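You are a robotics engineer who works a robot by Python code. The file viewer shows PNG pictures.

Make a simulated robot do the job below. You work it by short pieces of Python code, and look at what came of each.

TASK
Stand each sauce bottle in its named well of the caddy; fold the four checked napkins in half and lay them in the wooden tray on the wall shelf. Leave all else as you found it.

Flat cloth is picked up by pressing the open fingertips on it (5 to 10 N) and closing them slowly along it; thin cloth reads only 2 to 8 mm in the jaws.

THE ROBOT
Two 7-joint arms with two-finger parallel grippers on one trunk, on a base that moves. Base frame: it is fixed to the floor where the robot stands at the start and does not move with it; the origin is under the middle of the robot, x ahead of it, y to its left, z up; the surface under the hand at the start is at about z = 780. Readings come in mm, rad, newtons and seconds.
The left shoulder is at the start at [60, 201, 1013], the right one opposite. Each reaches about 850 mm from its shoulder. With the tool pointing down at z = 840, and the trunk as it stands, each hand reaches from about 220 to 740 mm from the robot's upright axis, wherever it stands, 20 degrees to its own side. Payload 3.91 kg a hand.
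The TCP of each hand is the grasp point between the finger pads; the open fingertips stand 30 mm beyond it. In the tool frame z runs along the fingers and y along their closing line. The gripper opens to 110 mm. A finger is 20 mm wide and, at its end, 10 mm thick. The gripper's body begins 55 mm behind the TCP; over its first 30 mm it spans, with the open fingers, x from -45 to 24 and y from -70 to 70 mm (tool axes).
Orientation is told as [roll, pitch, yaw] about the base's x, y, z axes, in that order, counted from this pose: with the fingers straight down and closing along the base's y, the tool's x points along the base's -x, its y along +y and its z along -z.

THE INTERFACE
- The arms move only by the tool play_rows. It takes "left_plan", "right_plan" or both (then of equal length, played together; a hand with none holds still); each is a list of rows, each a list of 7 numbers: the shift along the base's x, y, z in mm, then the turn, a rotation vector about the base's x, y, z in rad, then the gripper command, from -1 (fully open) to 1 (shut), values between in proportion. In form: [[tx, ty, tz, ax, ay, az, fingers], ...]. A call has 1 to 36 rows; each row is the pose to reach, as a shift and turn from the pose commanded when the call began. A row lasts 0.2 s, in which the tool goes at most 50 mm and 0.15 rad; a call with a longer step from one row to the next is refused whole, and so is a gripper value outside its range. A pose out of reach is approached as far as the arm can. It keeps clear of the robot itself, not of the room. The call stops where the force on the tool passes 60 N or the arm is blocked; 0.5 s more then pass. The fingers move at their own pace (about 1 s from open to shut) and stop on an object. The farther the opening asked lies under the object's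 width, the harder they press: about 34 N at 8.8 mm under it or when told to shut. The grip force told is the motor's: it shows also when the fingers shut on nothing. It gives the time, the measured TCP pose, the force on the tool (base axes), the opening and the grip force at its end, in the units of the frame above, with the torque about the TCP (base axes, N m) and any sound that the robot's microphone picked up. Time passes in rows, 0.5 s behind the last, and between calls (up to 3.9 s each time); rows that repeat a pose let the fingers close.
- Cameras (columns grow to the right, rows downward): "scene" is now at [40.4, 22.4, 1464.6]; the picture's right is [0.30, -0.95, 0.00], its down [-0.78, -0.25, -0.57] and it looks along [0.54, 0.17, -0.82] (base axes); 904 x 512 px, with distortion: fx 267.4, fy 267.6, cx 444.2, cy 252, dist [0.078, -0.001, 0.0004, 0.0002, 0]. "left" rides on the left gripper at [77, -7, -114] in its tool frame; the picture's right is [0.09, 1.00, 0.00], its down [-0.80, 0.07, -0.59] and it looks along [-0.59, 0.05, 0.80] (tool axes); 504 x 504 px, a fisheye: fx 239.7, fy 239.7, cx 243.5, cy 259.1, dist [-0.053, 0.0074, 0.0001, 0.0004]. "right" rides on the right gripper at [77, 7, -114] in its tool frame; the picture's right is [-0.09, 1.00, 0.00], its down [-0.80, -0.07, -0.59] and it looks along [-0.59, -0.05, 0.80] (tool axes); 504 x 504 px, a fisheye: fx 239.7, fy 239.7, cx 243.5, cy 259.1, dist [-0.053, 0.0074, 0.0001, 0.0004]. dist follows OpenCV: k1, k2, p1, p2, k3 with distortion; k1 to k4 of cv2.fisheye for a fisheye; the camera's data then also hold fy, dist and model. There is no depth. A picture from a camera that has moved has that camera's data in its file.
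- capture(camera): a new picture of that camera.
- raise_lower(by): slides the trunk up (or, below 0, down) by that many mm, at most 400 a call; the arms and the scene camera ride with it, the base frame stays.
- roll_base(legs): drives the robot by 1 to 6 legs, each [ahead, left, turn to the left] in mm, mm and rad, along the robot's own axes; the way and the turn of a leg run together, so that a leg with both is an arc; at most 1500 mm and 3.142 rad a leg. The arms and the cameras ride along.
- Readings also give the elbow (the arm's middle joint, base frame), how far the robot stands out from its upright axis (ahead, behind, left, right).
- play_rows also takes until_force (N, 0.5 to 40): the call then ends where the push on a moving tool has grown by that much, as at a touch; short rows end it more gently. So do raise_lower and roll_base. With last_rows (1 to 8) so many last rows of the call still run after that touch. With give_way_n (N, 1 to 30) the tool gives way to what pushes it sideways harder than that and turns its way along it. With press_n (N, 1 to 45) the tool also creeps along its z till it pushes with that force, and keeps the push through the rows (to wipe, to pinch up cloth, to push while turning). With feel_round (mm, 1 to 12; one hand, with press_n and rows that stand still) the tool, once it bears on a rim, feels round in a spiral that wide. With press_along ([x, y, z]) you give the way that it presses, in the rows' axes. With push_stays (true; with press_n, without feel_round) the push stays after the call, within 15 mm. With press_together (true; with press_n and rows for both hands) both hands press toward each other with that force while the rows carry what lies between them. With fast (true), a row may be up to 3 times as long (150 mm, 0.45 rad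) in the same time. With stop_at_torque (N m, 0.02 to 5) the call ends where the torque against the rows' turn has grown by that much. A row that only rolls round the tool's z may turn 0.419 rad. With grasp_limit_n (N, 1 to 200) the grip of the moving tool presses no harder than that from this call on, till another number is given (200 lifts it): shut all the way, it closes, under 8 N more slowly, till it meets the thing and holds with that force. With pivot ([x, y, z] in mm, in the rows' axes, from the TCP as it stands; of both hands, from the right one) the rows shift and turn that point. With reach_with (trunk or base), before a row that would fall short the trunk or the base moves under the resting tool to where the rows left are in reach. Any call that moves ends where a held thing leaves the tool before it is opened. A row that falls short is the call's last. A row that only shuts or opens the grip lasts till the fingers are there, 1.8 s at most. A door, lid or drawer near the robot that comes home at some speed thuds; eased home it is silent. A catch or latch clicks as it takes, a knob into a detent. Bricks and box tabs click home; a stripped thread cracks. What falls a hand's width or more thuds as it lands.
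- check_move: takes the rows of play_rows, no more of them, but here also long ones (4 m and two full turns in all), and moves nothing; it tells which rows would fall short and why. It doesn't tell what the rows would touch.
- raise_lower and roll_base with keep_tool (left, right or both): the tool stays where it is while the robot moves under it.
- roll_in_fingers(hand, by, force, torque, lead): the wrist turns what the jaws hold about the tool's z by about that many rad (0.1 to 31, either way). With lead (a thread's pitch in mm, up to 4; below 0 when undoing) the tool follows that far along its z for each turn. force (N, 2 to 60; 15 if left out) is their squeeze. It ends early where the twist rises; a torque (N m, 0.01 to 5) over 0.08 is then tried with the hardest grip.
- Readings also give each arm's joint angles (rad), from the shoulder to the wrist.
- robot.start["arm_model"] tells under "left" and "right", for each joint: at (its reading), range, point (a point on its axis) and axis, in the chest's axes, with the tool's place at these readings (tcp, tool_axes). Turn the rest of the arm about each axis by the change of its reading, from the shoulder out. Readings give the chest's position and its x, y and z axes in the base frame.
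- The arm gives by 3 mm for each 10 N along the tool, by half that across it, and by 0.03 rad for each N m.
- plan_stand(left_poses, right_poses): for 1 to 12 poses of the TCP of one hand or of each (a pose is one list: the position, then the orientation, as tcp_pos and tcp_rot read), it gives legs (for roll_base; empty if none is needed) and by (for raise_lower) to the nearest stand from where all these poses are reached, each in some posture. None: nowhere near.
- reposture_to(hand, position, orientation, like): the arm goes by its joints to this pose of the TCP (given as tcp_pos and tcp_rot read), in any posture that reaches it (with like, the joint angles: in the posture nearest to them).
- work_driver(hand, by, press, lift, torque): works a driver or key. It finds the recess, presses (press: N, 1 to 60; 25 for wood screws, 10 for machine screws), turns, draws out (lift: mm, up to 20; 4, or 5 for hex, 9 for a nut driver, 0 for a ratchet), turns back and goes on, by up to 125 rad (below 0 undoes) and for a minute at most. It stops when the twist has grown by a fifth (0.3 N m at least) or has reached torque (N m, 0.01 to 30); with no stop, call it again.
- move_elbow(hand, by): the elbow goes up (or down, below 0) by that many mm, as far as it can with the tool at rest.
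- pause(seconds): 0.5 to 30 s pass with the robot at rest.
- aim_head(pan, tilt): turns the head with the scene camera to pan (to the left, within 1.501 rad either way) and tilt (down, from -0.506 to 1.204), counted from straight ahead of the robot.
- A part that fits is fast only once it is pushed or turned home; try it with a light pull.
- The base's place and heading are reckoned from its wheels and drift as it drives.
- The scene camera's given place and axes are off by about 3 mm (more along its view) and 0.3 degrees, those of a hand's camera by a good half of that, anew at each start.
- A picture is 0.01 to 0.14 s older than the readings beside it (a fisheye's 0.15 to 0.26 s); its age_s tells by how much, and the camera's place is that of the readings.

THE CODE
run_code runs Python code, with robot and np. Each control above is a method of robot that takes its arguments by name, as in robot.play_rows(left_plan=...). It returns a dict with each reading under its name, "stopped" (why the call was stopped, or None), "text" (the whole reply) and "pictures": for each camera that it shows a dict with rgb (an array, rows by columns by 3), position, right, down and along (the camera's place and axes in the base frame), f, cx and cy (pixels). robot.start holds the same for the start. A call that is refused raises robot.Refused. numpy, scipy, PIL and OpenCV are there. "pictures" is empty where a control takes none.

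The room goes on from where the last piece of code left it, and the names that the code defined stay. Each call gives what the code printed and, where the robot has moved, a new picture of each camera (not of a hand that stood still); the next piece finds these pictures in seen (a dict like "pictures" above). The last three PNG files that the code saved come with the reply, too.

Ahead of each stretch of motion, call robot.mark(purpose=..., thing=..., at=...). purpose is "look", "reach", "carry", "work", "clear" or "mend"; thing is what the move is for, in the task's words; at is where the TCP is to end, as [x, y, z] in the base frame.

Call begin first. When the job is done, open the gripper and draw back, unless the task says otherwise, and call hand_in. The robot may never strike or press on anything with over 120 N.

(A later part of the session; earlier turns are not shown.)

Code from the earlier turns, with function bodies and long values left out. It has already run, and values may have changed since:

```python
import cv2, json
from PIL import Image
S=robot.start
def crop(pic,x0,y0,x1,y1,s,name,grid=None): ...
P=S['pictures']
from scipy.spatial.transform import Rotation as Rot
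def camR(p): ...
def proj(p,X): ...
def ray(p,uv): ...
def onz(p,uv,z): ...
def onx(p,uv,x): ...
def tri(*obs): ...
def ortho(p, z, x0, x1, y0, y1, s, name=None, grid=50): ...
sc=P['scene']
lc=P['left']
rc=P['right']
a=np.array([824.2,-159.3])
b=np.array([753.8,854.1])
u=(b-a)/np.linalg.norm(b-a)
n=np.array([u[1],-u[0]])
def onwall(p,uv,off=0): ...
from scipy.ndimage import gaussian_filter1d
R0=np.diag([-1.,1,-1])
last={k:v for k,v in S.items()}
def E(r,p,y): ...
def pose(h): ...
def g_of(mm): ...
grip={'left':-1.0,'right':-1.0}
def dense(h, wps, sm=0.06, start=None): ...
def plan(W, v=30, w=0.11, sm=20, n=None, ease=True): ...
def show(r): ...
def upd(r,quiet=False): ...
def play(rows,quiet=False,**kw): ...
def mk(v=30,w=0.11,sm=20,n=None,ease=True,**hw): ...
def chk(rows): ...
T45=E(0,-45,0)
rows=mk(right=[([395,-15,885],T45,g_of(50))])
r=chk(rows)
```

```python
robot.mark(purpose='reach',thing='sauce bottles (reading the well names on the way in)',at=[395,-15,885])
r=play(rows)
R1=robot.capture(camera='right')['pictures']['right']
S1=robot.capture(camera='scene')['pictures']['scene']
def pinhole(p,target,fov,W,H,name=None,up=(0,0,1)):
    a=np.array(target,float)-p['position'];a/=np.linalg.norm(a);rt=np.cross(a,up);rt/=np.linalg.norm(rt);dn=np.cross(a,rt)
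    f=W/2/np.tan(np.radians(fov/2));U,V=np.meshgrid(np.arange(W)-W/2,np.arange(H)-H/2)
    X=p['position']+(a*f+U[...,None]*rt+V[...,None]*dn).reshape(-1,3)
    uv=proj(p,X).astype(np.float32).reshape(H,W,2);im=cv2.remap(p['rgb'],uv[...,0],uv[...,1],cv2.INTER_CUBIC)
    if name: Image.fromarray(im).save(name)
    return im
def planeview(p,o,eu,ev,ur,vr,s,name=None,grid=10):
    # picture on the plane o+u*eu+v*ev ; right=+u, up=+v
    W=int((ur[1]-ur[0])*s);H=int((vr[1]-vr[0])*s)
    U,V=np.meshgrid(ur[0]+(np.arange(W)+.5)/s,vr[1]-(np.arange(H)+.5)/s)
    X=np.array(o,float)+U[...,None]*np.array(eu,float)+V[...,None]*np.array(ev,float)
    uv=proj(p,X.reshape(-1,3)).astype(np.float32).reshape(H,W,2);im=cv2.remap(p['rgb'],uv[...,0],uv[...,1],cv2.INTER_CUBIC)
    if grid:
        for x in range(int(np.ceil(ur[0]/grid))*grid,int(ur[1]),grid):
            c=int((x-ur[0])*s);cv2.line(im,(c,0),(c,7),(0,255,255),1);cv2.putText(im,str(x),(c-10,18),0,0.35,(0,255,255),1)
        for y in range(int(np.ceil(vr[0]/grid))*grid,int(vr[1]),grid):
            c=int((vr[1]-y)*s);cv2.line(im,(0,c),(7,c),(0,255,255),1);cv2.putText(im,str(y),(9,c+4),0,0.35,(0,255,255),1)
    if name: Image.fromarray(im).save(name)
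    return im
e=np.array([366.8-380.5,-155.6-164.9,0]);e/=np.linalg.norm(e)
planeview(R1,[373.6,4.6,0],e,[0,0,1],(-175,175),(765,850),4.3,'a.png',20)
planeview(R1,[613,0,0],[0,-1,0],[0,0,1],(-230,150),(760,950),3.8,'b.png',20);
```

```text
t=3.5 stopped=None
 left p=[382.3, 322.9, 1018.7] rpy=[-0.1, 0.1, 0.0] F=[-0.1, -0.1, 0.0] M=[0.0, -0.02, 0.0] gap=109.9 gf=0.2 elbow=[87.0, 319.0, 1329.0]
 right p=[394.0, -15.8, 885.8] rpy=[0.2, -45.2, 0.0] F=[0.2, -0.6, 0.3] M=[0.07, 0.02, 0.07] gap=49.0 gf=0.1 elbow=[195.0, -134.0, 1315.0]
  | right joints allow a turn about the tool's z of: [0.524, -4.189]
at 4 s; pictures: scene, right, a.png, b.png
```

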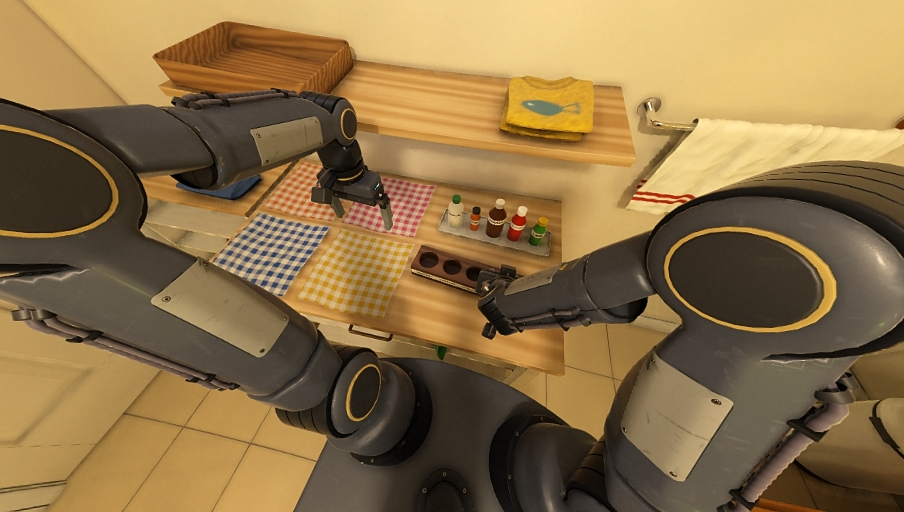

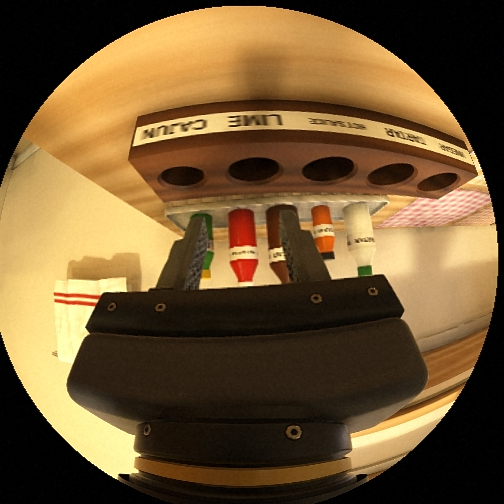

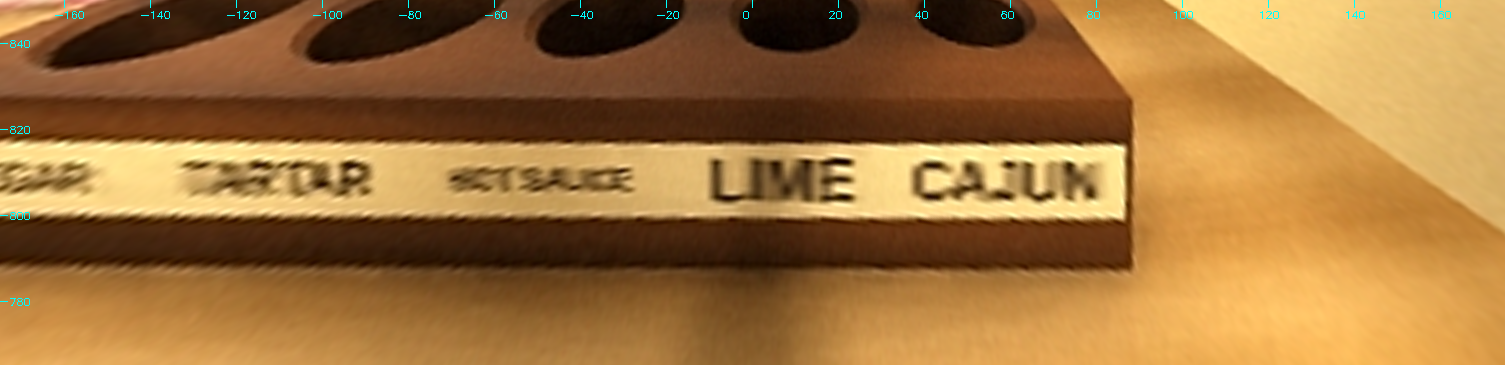

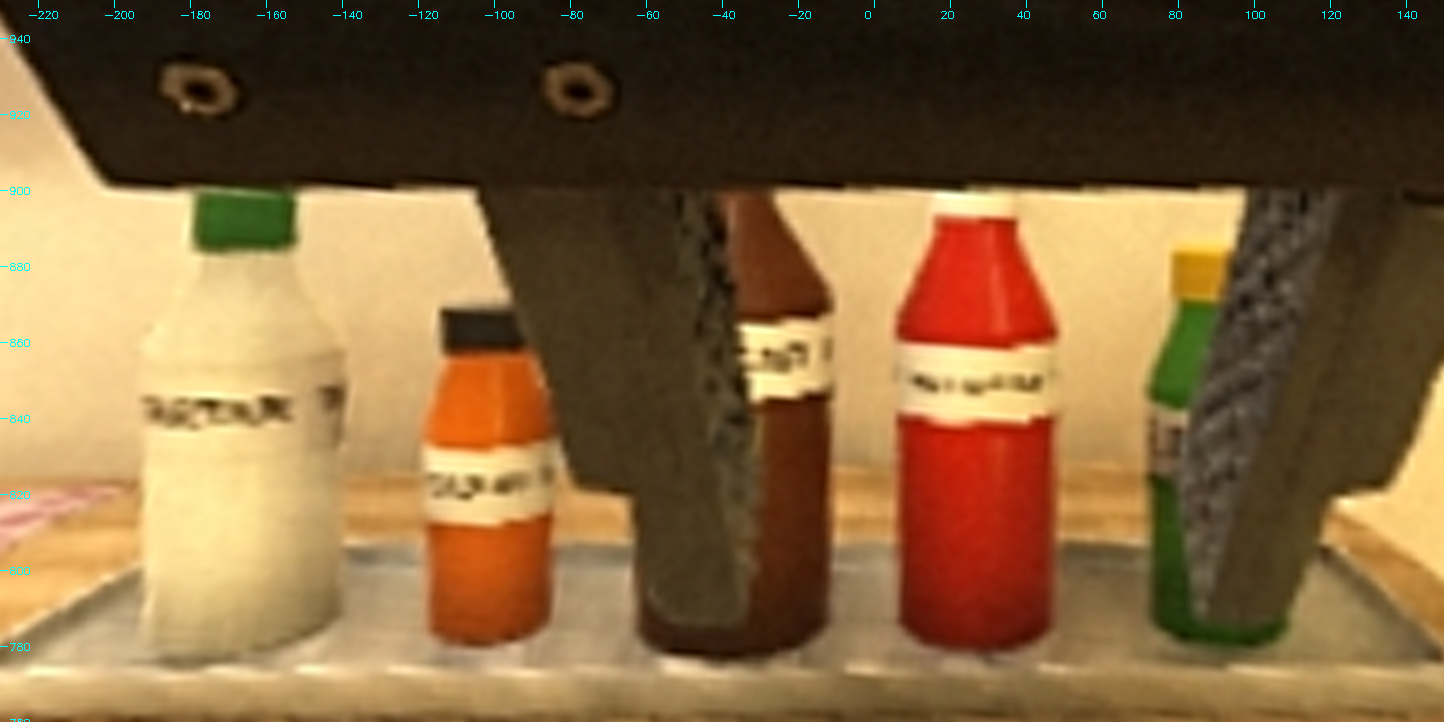

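```python
print(r['text'])
A=ortho(P['scene'],821,280,560,-220,300,2.6,grid=20);B=ortho(S1,821,280,560,-220,300,2.6,grid=20);C=ortho(R1,821,280,560,-220,300,2.6,grid=20)
Image.fromarray(A).save('a.png');Image.fromarray(B).save('b.png');Image.fromarray(C).save('c.png')
```

```text
t: 3.5
left_tcp_pos: [382.3, 322.9, 1018.7]
left_tcp_rot: [-0.002, 0.002, 0.0]
left_ft_force: [-0.1, -0.1, 0.0]
left_moment: [0.0, -0.02, 0.0]
left_finger_gap: 109.9
left_grasp_force: 0.2
left_joint angles: [0.089, 0.08, -0.04, 1.806, -0.365, 1.232, -0.01]
left_elbow: [87.0, 319.0, 1329.0]
right_tcp_pos: [394.0, -15.8, 885.8]
right_tcp_rot: [0.004, -0.789, 0.0]
right_ft_force: [0.2, -0.6, 0.3]
right_moment: [0.07, 0.02, 0.07]
right_finger_gap: 49.0
right_grasp_force: 0.1
right_joint angles: [-0.892, 0.689, -0.145, 2.311, -1.93, 0.702, 2.531]
right_elbow: [195.0, -134.0, 1315.0]
right joints allow a turn about the tool's z of: [0.524, -4.189]
trunk travel left (down, up): [-457.0, 133.0]
robot x, y, heading: [0.7, 0.7, 0.001]
stands out: [430.0, 290.0, 390.0, 300.0]
chest position: [1.3, 0.9, 1012.7]
chest axes: [[1.0, 0.0, -0.0013], [0.0, 1.0, -0.0008], [0.0013, 0.0008, 1.0]]
head pan, tilt: [0.309, 0.963]
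at 4 s; pictures: a.png, b.png, c.png
```

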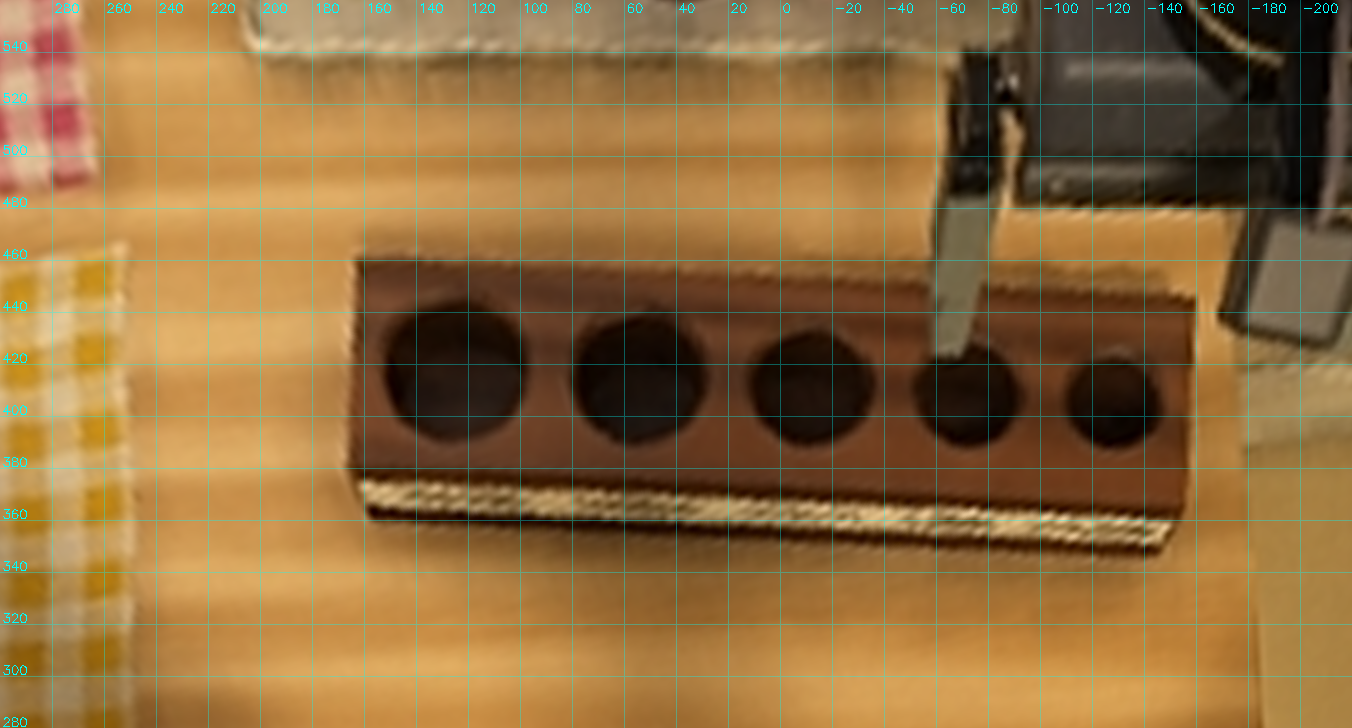

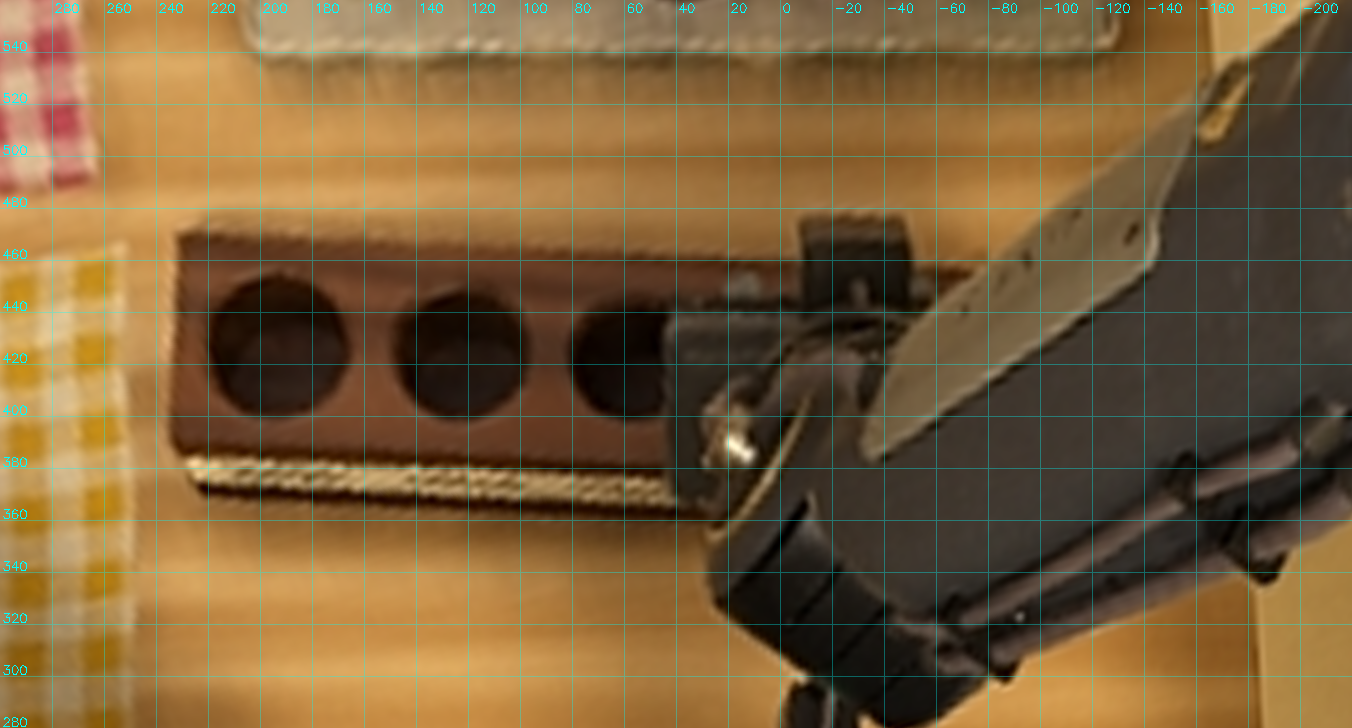

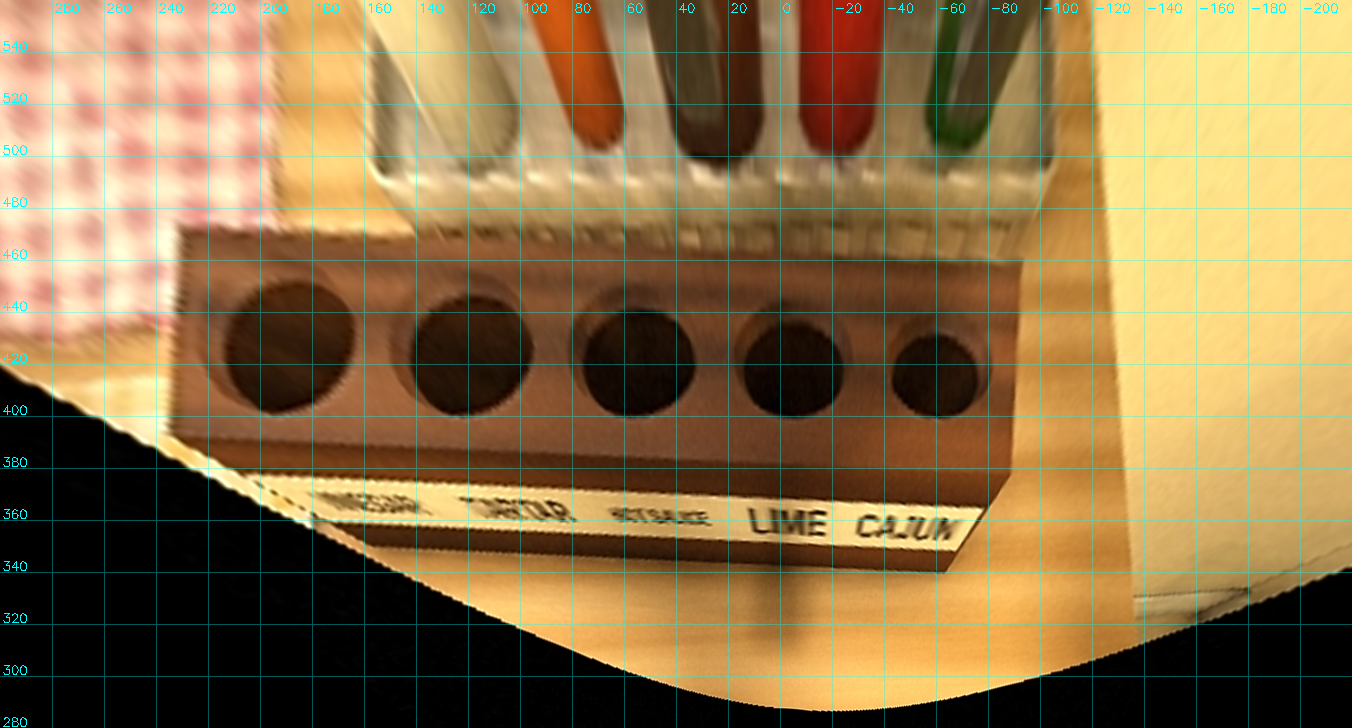

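```python
AM=S['arm_model']
def fk(h,q,st=None):
    st=st or last;m=AM[h];Rm=np.eye(3);t=np.zeros(3);pts=[]
    for i in range(7):
        p=np.array(m['point'][i]);ax=np.array(m['axis'][i]);ax=ax/np.linalg.norm(ax)
        pts.append(Rm@p+t)
        Ri=Rot.from_rotvec(ax*(q[i]-m['at'][i])).as_matrix()
        t=Rm@(p-Ri@p)+t;Rm=Rm@Ri
    C=np.array(st['chest axes']).T;o=np.array(st['chest position'])
    return (np.array(pts)@C.T+o),C@(Rm@np.array(m['tcp'])+t)+o,C@Rm@np.array(m['tool_axes']).T
q0=np.array(S['right_joint angles']);q1=np.array(last['right_joint angles'])
for s in np.linspace(0,1,6):
    pts,tcp,Rt=fk('right',q0+(q1-q0)*s)
    tips=[tcp+Rt@np.array([a,b,30]) for a in(-10,10) for b in(-65,65)]
    print(round(s,1),tcp,min(t[2] for t in tips).round(1))
d=np.abs(cv2.GaussianBlur(S1['rgb'],(3,3),0).astype(int)-cv2.GaussianBlur(P['scene']['rgb'],(3,3),0).astype(int)).max(2)
Image.fromarray(np.clip(d*3,0,255).astype(np.uint8)).save('a.png')
p,rr=pose('right');Rt=rr.as_matrix()@R0
planeview(R1,p+Rt[:,0]*10,-Rt[:,1],-Rt[:,2],(-70,70),(-45,60),7,'b.png',10)
planeview(S1,[613,0,0],[0,-1,0],[0,0,1],(-230,150),(760,950),3.8,'c.png',20);
```

```text
0.0 [ 360.4 -107.4  972.6] 942.5
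0.2 [ 377.4 -117.5  945.5] 903.4
0.4 [ 395.9 -112.1  929. ] 883.1
0.6 [409.  -90.1 917.1] 874.5
0.8 [409.4 -55.2 904.2] 868.5
1.0 [392.7 -16.1 886.2] 857.7
at 4 s; pictures: a.png, b.png, c.png
```

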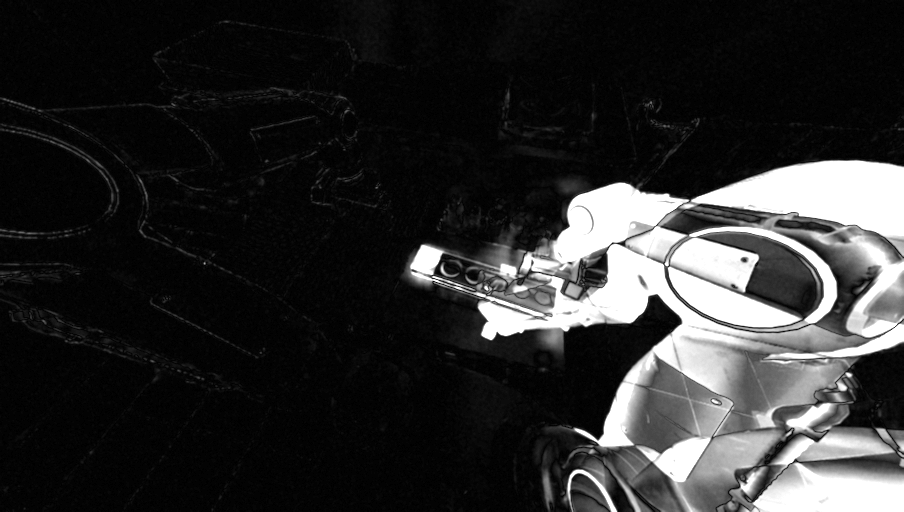

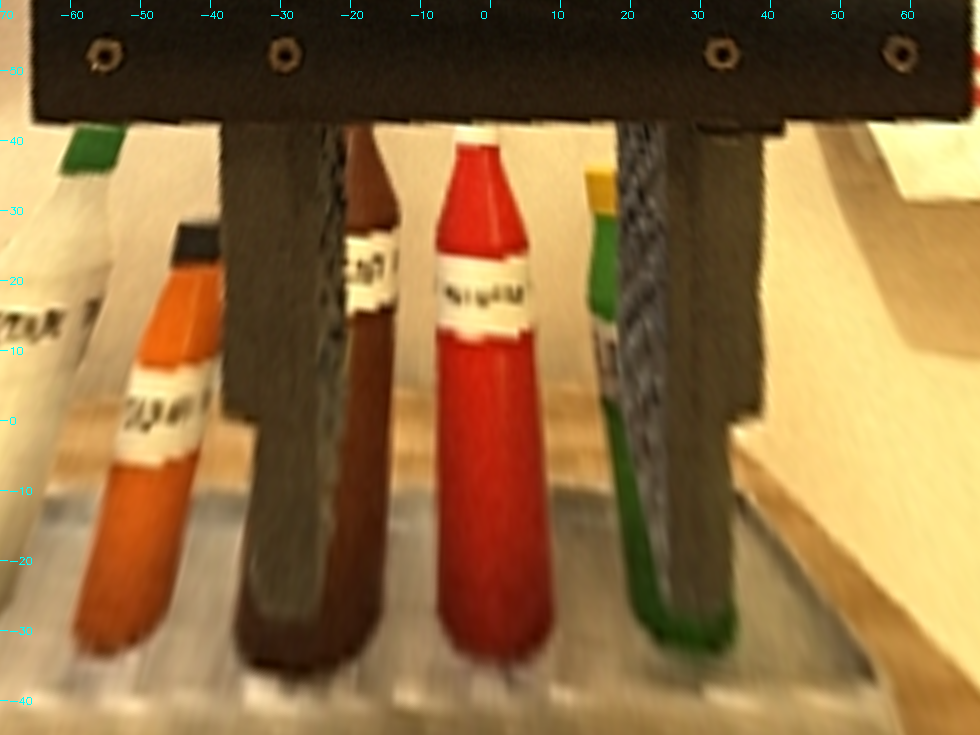

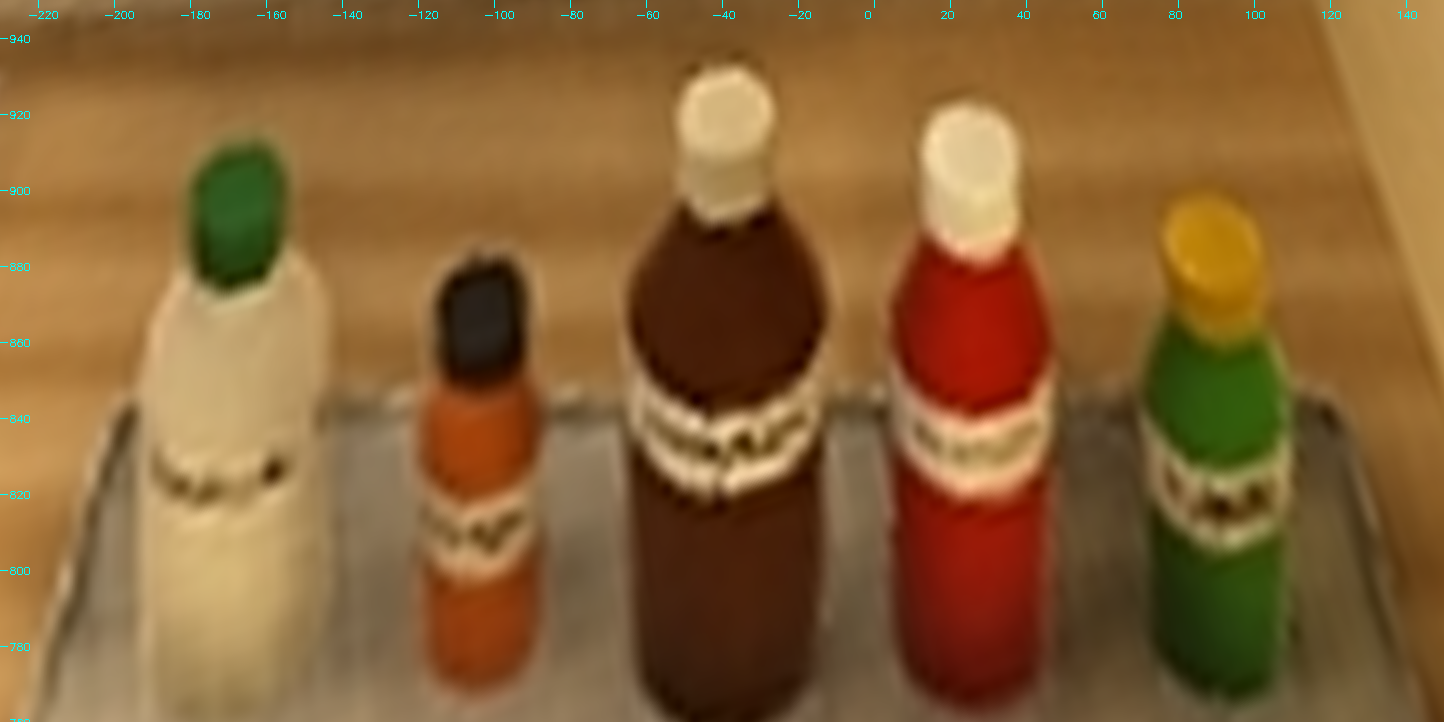

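```python
robot.mark(purpose='reach',thing='CAJUN sauce bottle',at=[602,102,884])
r=play(mk(right=[([548,102,890],T45,g_of(38))]))
R2=robot.capture(camera='right')['pictures']['right']
print(last['right_joint angles'])
planeview(R2,[613,0,0],[0,-1,0],[0,0,1],(-230,150),(760,950),3.8,'a.png',20);
```

```text
t=5.7 stopped=None
 left p=[382.3, 322.9, 1018.7] rpy=[-0.1, 0.1, 0.0] F=[-0.1, -0.1, 0.0] M=[0.01, -0.02, 0.0] gap=109.9 gf=0.2 elbow=[86.0, 319.0, 1329.0]
 right p=[548.5, 102.3, 889.2] rpy=[-0.3, -44.7, 0.0] F=[0.2, -0.5, 0.2] M=[0.07, 0.01, 0.07] gap=39.9 gf=0.1 elbow=[262.0, -73.0, 1252.0]
  | right joints allow a turn about the tool's z of: [2.967, -4.887]
[-0.787, 1.007, -0.115, 1.578, -1.44, 0.632, 1.861]
at 6 s; pictures: scene, right, a.png
```

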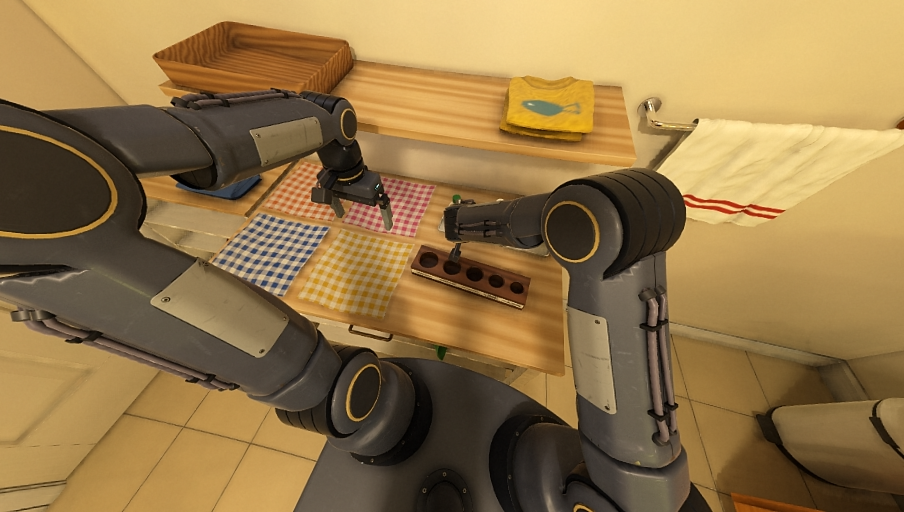

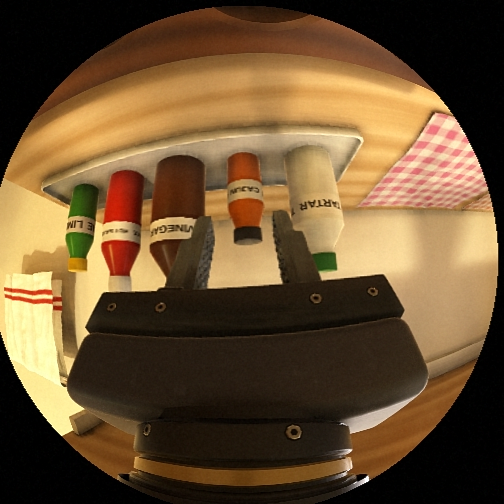

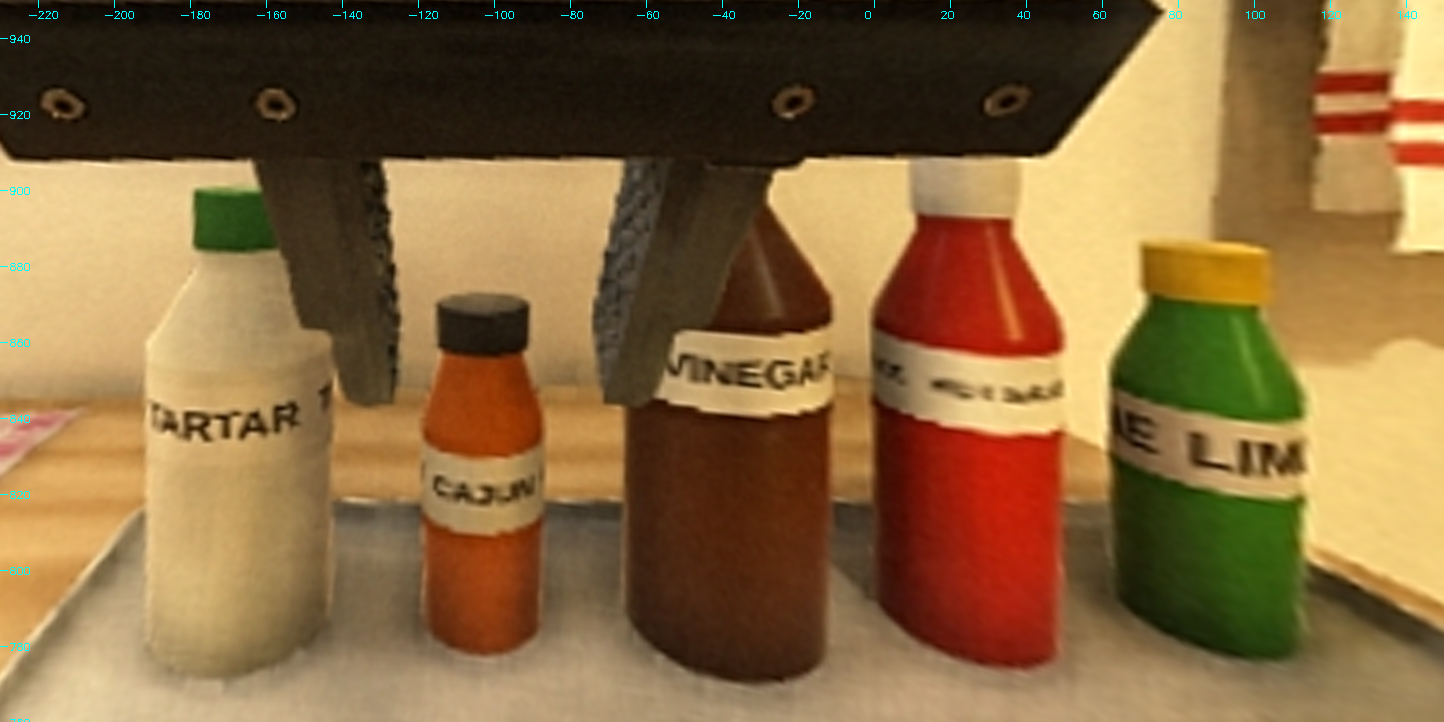

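```python
S2=robot.capture(camera='scene')['pictures']['scene']
def axis_from(obs):
    A=np.zeros((2,2));b=np.zeros(2);L=[]
    for p,(u0,u1),xp in obs:
        o=p['position'][:2];a0=np.arctan2(-u0-o[1],xp-o[0]);a1=np.arctan2(-u1-o[1],xp-o[0]);am=(a0+a1)/2
        d=np.array([np.cos(am),np.sin(am)]);M=np.eye(2)-np.outer(d,d);A+=M;b+=M@o;L.append((o,abs(a0-a1)/2))
    c=np.linalg.solve(A,b);return c,[round(float(2*np.linalg.norm(c-o)*np.sin(h)),1) for o,h in L]
for nme,a1,a2 in [('cajun',(-117.5,-85),(-119,-87.5)),('tartar',(-193,-139.5),(-191.5,-142.5)),('vin',(-62,-11.5),(-65,-11.5)),('hot',(6.5,47.5),(0,49.5)),('lime',(72.5,109),(62.5,113.5))]:
    print(nme,axis_from([(R1,a1,613),(R2,a2,613)]))
print(R1['position'],R2['position'])
ortho(S2,822,360,490,-110,250,4,'a.png',grid=10)
ortho(R1,822,360,490,-110,250,4,'b.png',grid=10)
ortho(R2,783,540,700,-150,250,3.6,'c.png',grid=10);
```

```text
cajun (array([619.6, 103.1]), [31.6, 32.4])
tartar (array([616.6, 167.2]), [48.4, 47.7])
vin (array([618.9,  37.3]), [50.8, 51.5])
hot (array([618.9, -27.2]), [41.6, 42.1])
lime (array([618.5, -91.8]), [36.1, 37.2])
[258.3  -9.2 911.8] [413.1 109.6 916.3]
at 6 s; pictures: a.png, b.png, c.png
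```

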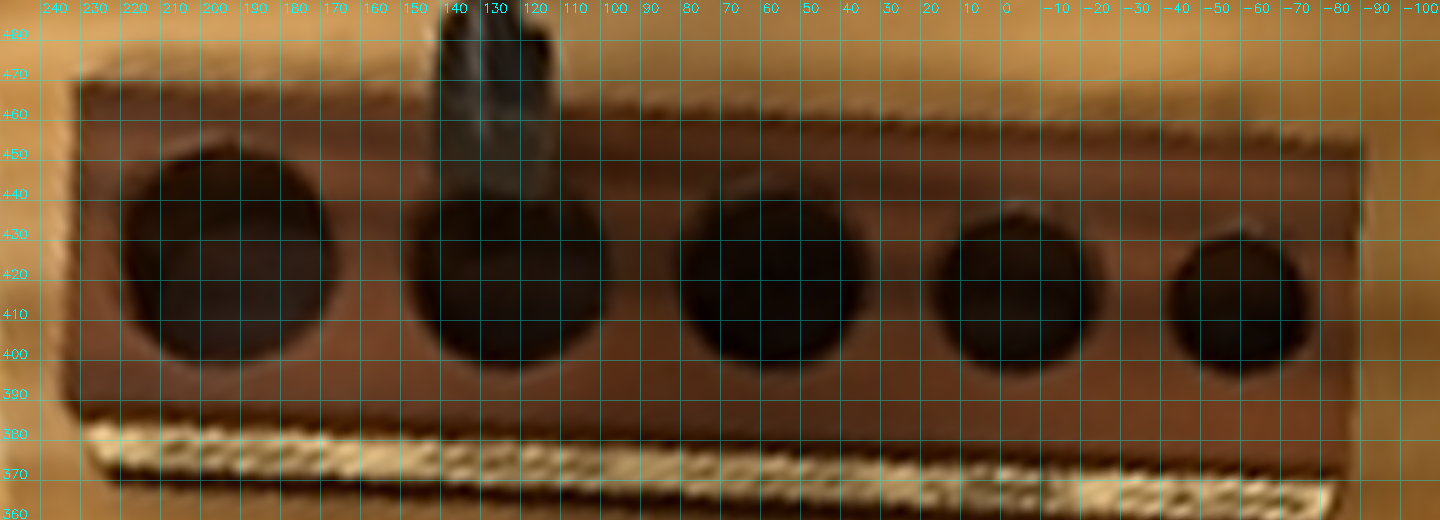

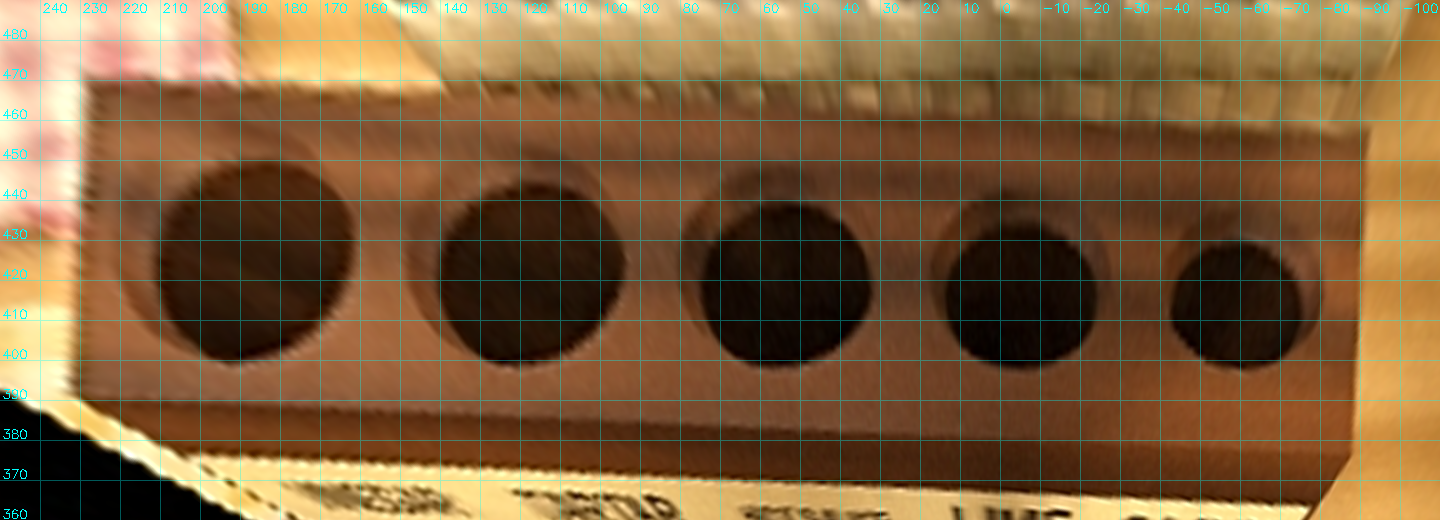

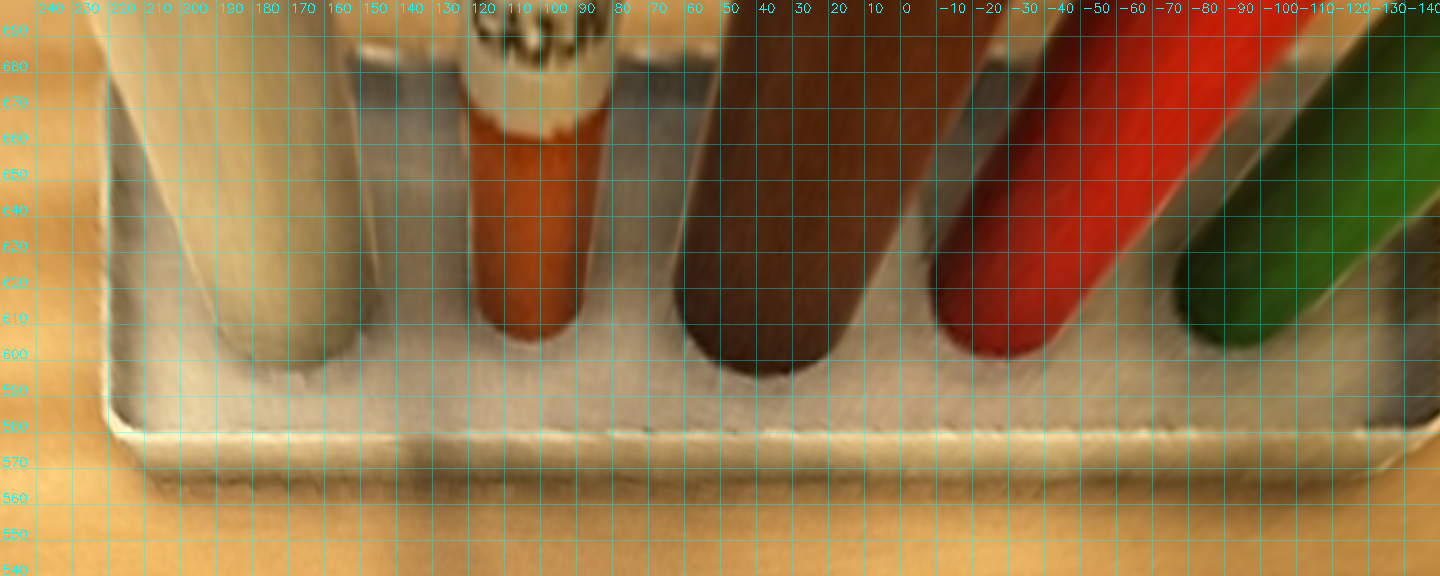

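```python
BOT={'cajun':(619.3,103.1,858,32),'lime':(619,-91.8,871.5,36.5),'hot':(619,-27.2,893,42),'tartar':(618.5,167.3,885,48),'vin':(619,37.3,903,51)}
WELL={'cajun':(418.5,-61),'lime':(421,-5.3),'hot':(424,56),'tartar':(427,122),'vin':(430,192.3)}
def gpos(b): x,y,zb,d=BOT[b];return np.array([x-9.5,y,zb+25.5])
def hold(hs,g,n=1,**kw):
    return play({h:[[0,0,0,0,0,0,g]]*n for h in hs},**kw)
g=gpos('cajun')
robot.mark(purpose='reach',thing='CAJUN sauce bottle',at=g.tolist())
play(mk(v=20,right=[(g,T45,None)]),quiet=True)
r=hold(['right'],1.0)
G1=robot.capture(camera='right')['pictures']['right']
if 19<r['right_finger_gap']<28:
    hv=np.array([WELL['cajun'][0]-9.5,WELL['cajun'][1],g[2]+52])
    robot.mark(purpose='carry',thing='CAJUN sauce bottle',at=[hv[0],hv[1],g[2]+2])
    play(mk(v=30,sm=12,right=[(g+[-3,0,32],T45,None),(g+[-75,0,58],None,None),([440,-35,g[2]+62],None,None),(hv,None,None)]))
    H1=robot.capture(camera='right')['pictures']['right']
    planeview(H1,[WELL['cajun'][0],0,0],[0,-1,0],[0,0,1],(0,120),(780,940),6,'a.png',10)
    ortho(H1,822,370,480,-120,80,6,'b.png',grid=10)
```

```text
t=8.1 stopped=None
 left p=[382.4, 323.0, 1018.7] rpy=[-0.1, 0.1, 0.0] F=[-0.1, 0.0, 0.0] M=[0.0, -0.01, -0.01] gap=109.9 gf=0.0 elbow=[86.0, 319.0, 1329.0]
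 right p=[609.4, 103.1, 883.5] rpy=[-0.2, -45.0, 0.0] F=[0.1, -0.4, -0.1] M=[0.08, -0.03, 0.06] gap=22.0 gf=33.9 elbow=[294.0, -76.0, 1222.0]
  | right joints allow a turn about the tool's z of: [1.396, -4.712]
t=11.1 stopped=None
 left p=[382.4, 322.6, 1018.8] rpy=[-0.1, 0.1, 0.0] F=[0.0, 0.1, -0.1] M=[-0.03, 0.01, 0.0] gap=109.9 gf=0.1 elbow=[87.0, 319.0, 1329.0]
 right p=[408.6, -61.7, 935.7] rpy=[0.2, -45.1, 0.0] F=[0.3, -0.5, -0.6] M=[0.06, 0.0, 0.06] gap=22.0 gf=33.9 elbow=[159.0, -210.0, 1336.0]
  | right joints allow a turn about the tool's z of: [0.698, -6.283]
at 11 s; pictures: scene, right, a.png, b.png
```

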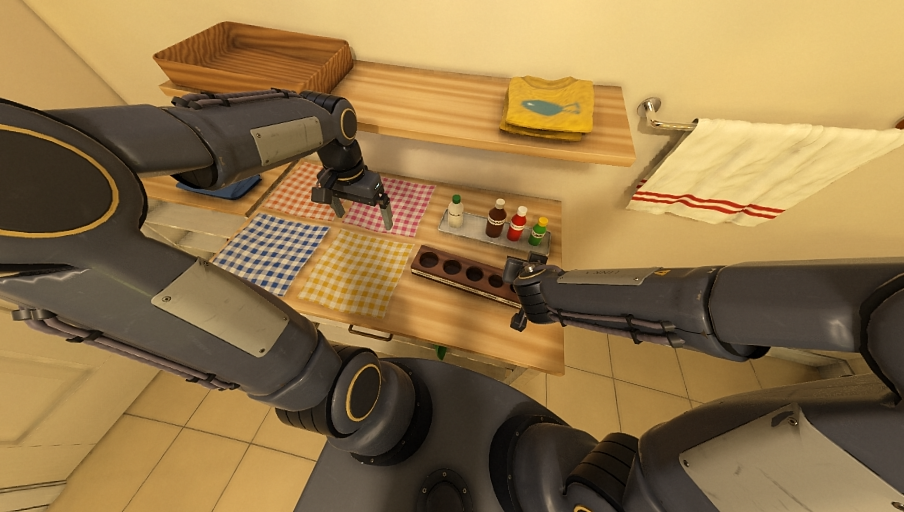

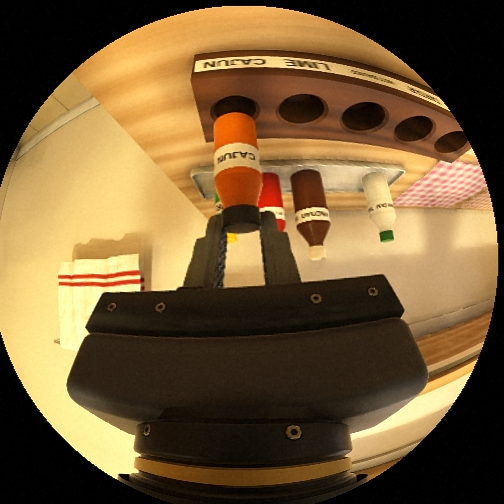

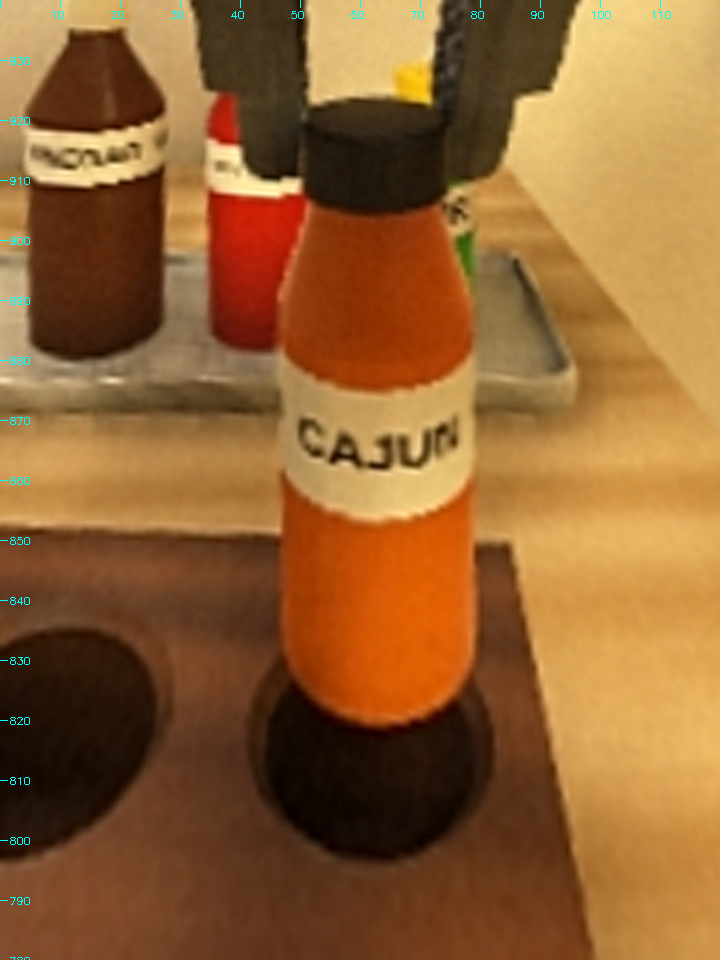

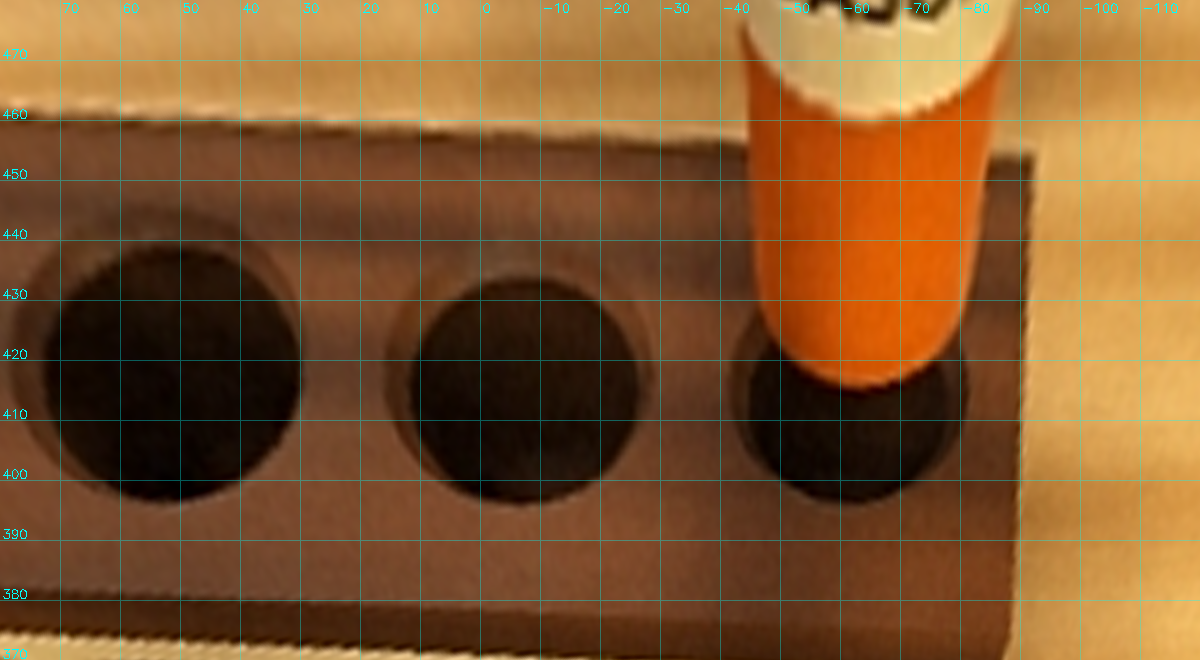

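```python
def lower(dx,dy,dz=57,f=4,h='right'):
    gg=grip[h]
    zs=list(np.arange(5,dz-8,5.0))+list(np.arange(dz-8,dz+0.1,2.0))
    rows=[[dx*min(1,z/8),dy*min(1,z/8),-z,0,0,0,gg] for z in zs]
    return play({h:rows},until_force=f)
r=lower(-0.3,1.0)
```

```text
t=12.8 stopped=stopped in row 6 (right hand): the force on the tool changed by as much as was asked; the commanded pose now lies on the row's line, as far along as the tool got
 left p=[382.2, 322.7, 1018.8] rpy=[-0.1, 0.1, 0.0] F=[-0.1, 0.0, -0.2] M=[-0.01, -0.01, 0.0] gap=109.9 gf=0.0 elbow=[87.0, 319.0, 1329.0]
 right p=[409.4, -60.0, 916.4] rpy=[0.3, -45.3, 0.0] F=[0.4, -0.4, -0.6] M=[0.07, 0.0, 0.05] gap=22.0 gf=34.0 elbow=[178.0, -196.0, 1330.0]
  | right joints allow a turn about the tool's z of: [0.698, -6.283]
  | stopped in row 6 (right hand): the force on the tool changed by as much as was asked; the commanded pose now lies on the row's line, as far along as the tool got
at 13 s; pictures: scene, right
```

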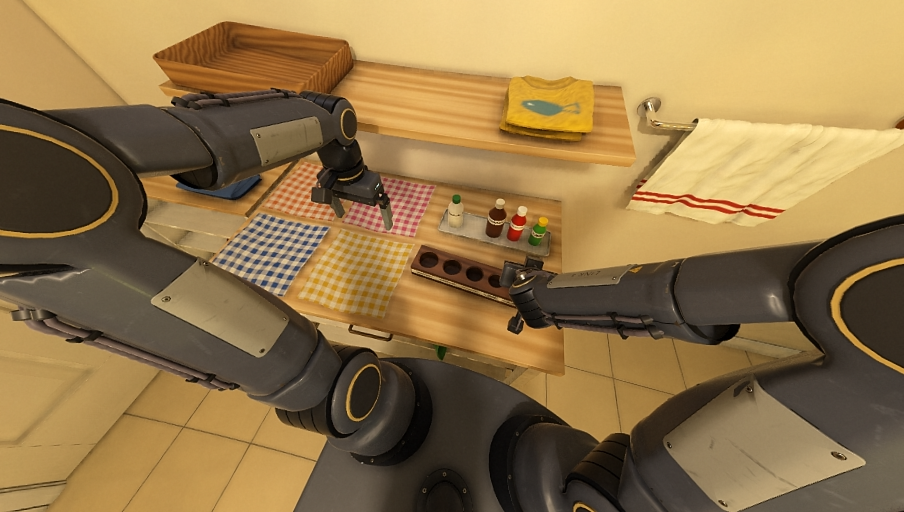

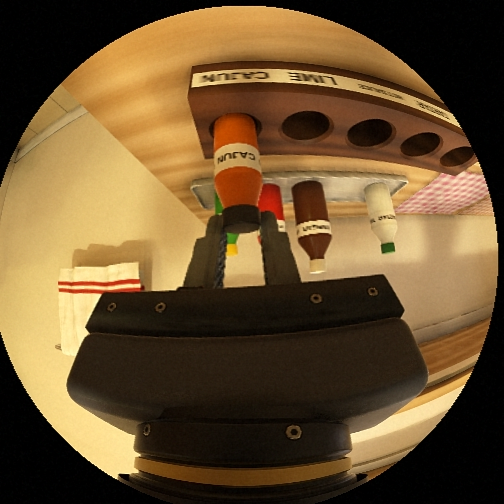

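```python
H2=robot.capture(camera='right')['pictures']['right']
planeview(H2,[WELL['cajun'][0],0,0],[0,-1,0],[0,0,1],(0,120),(780,940),6,'a.png',10)
ortho(H2,822,370,480,-120,80,6,'b.png',grid=10);
```

```text
at 13 s; pictures: a.png, b.png
```

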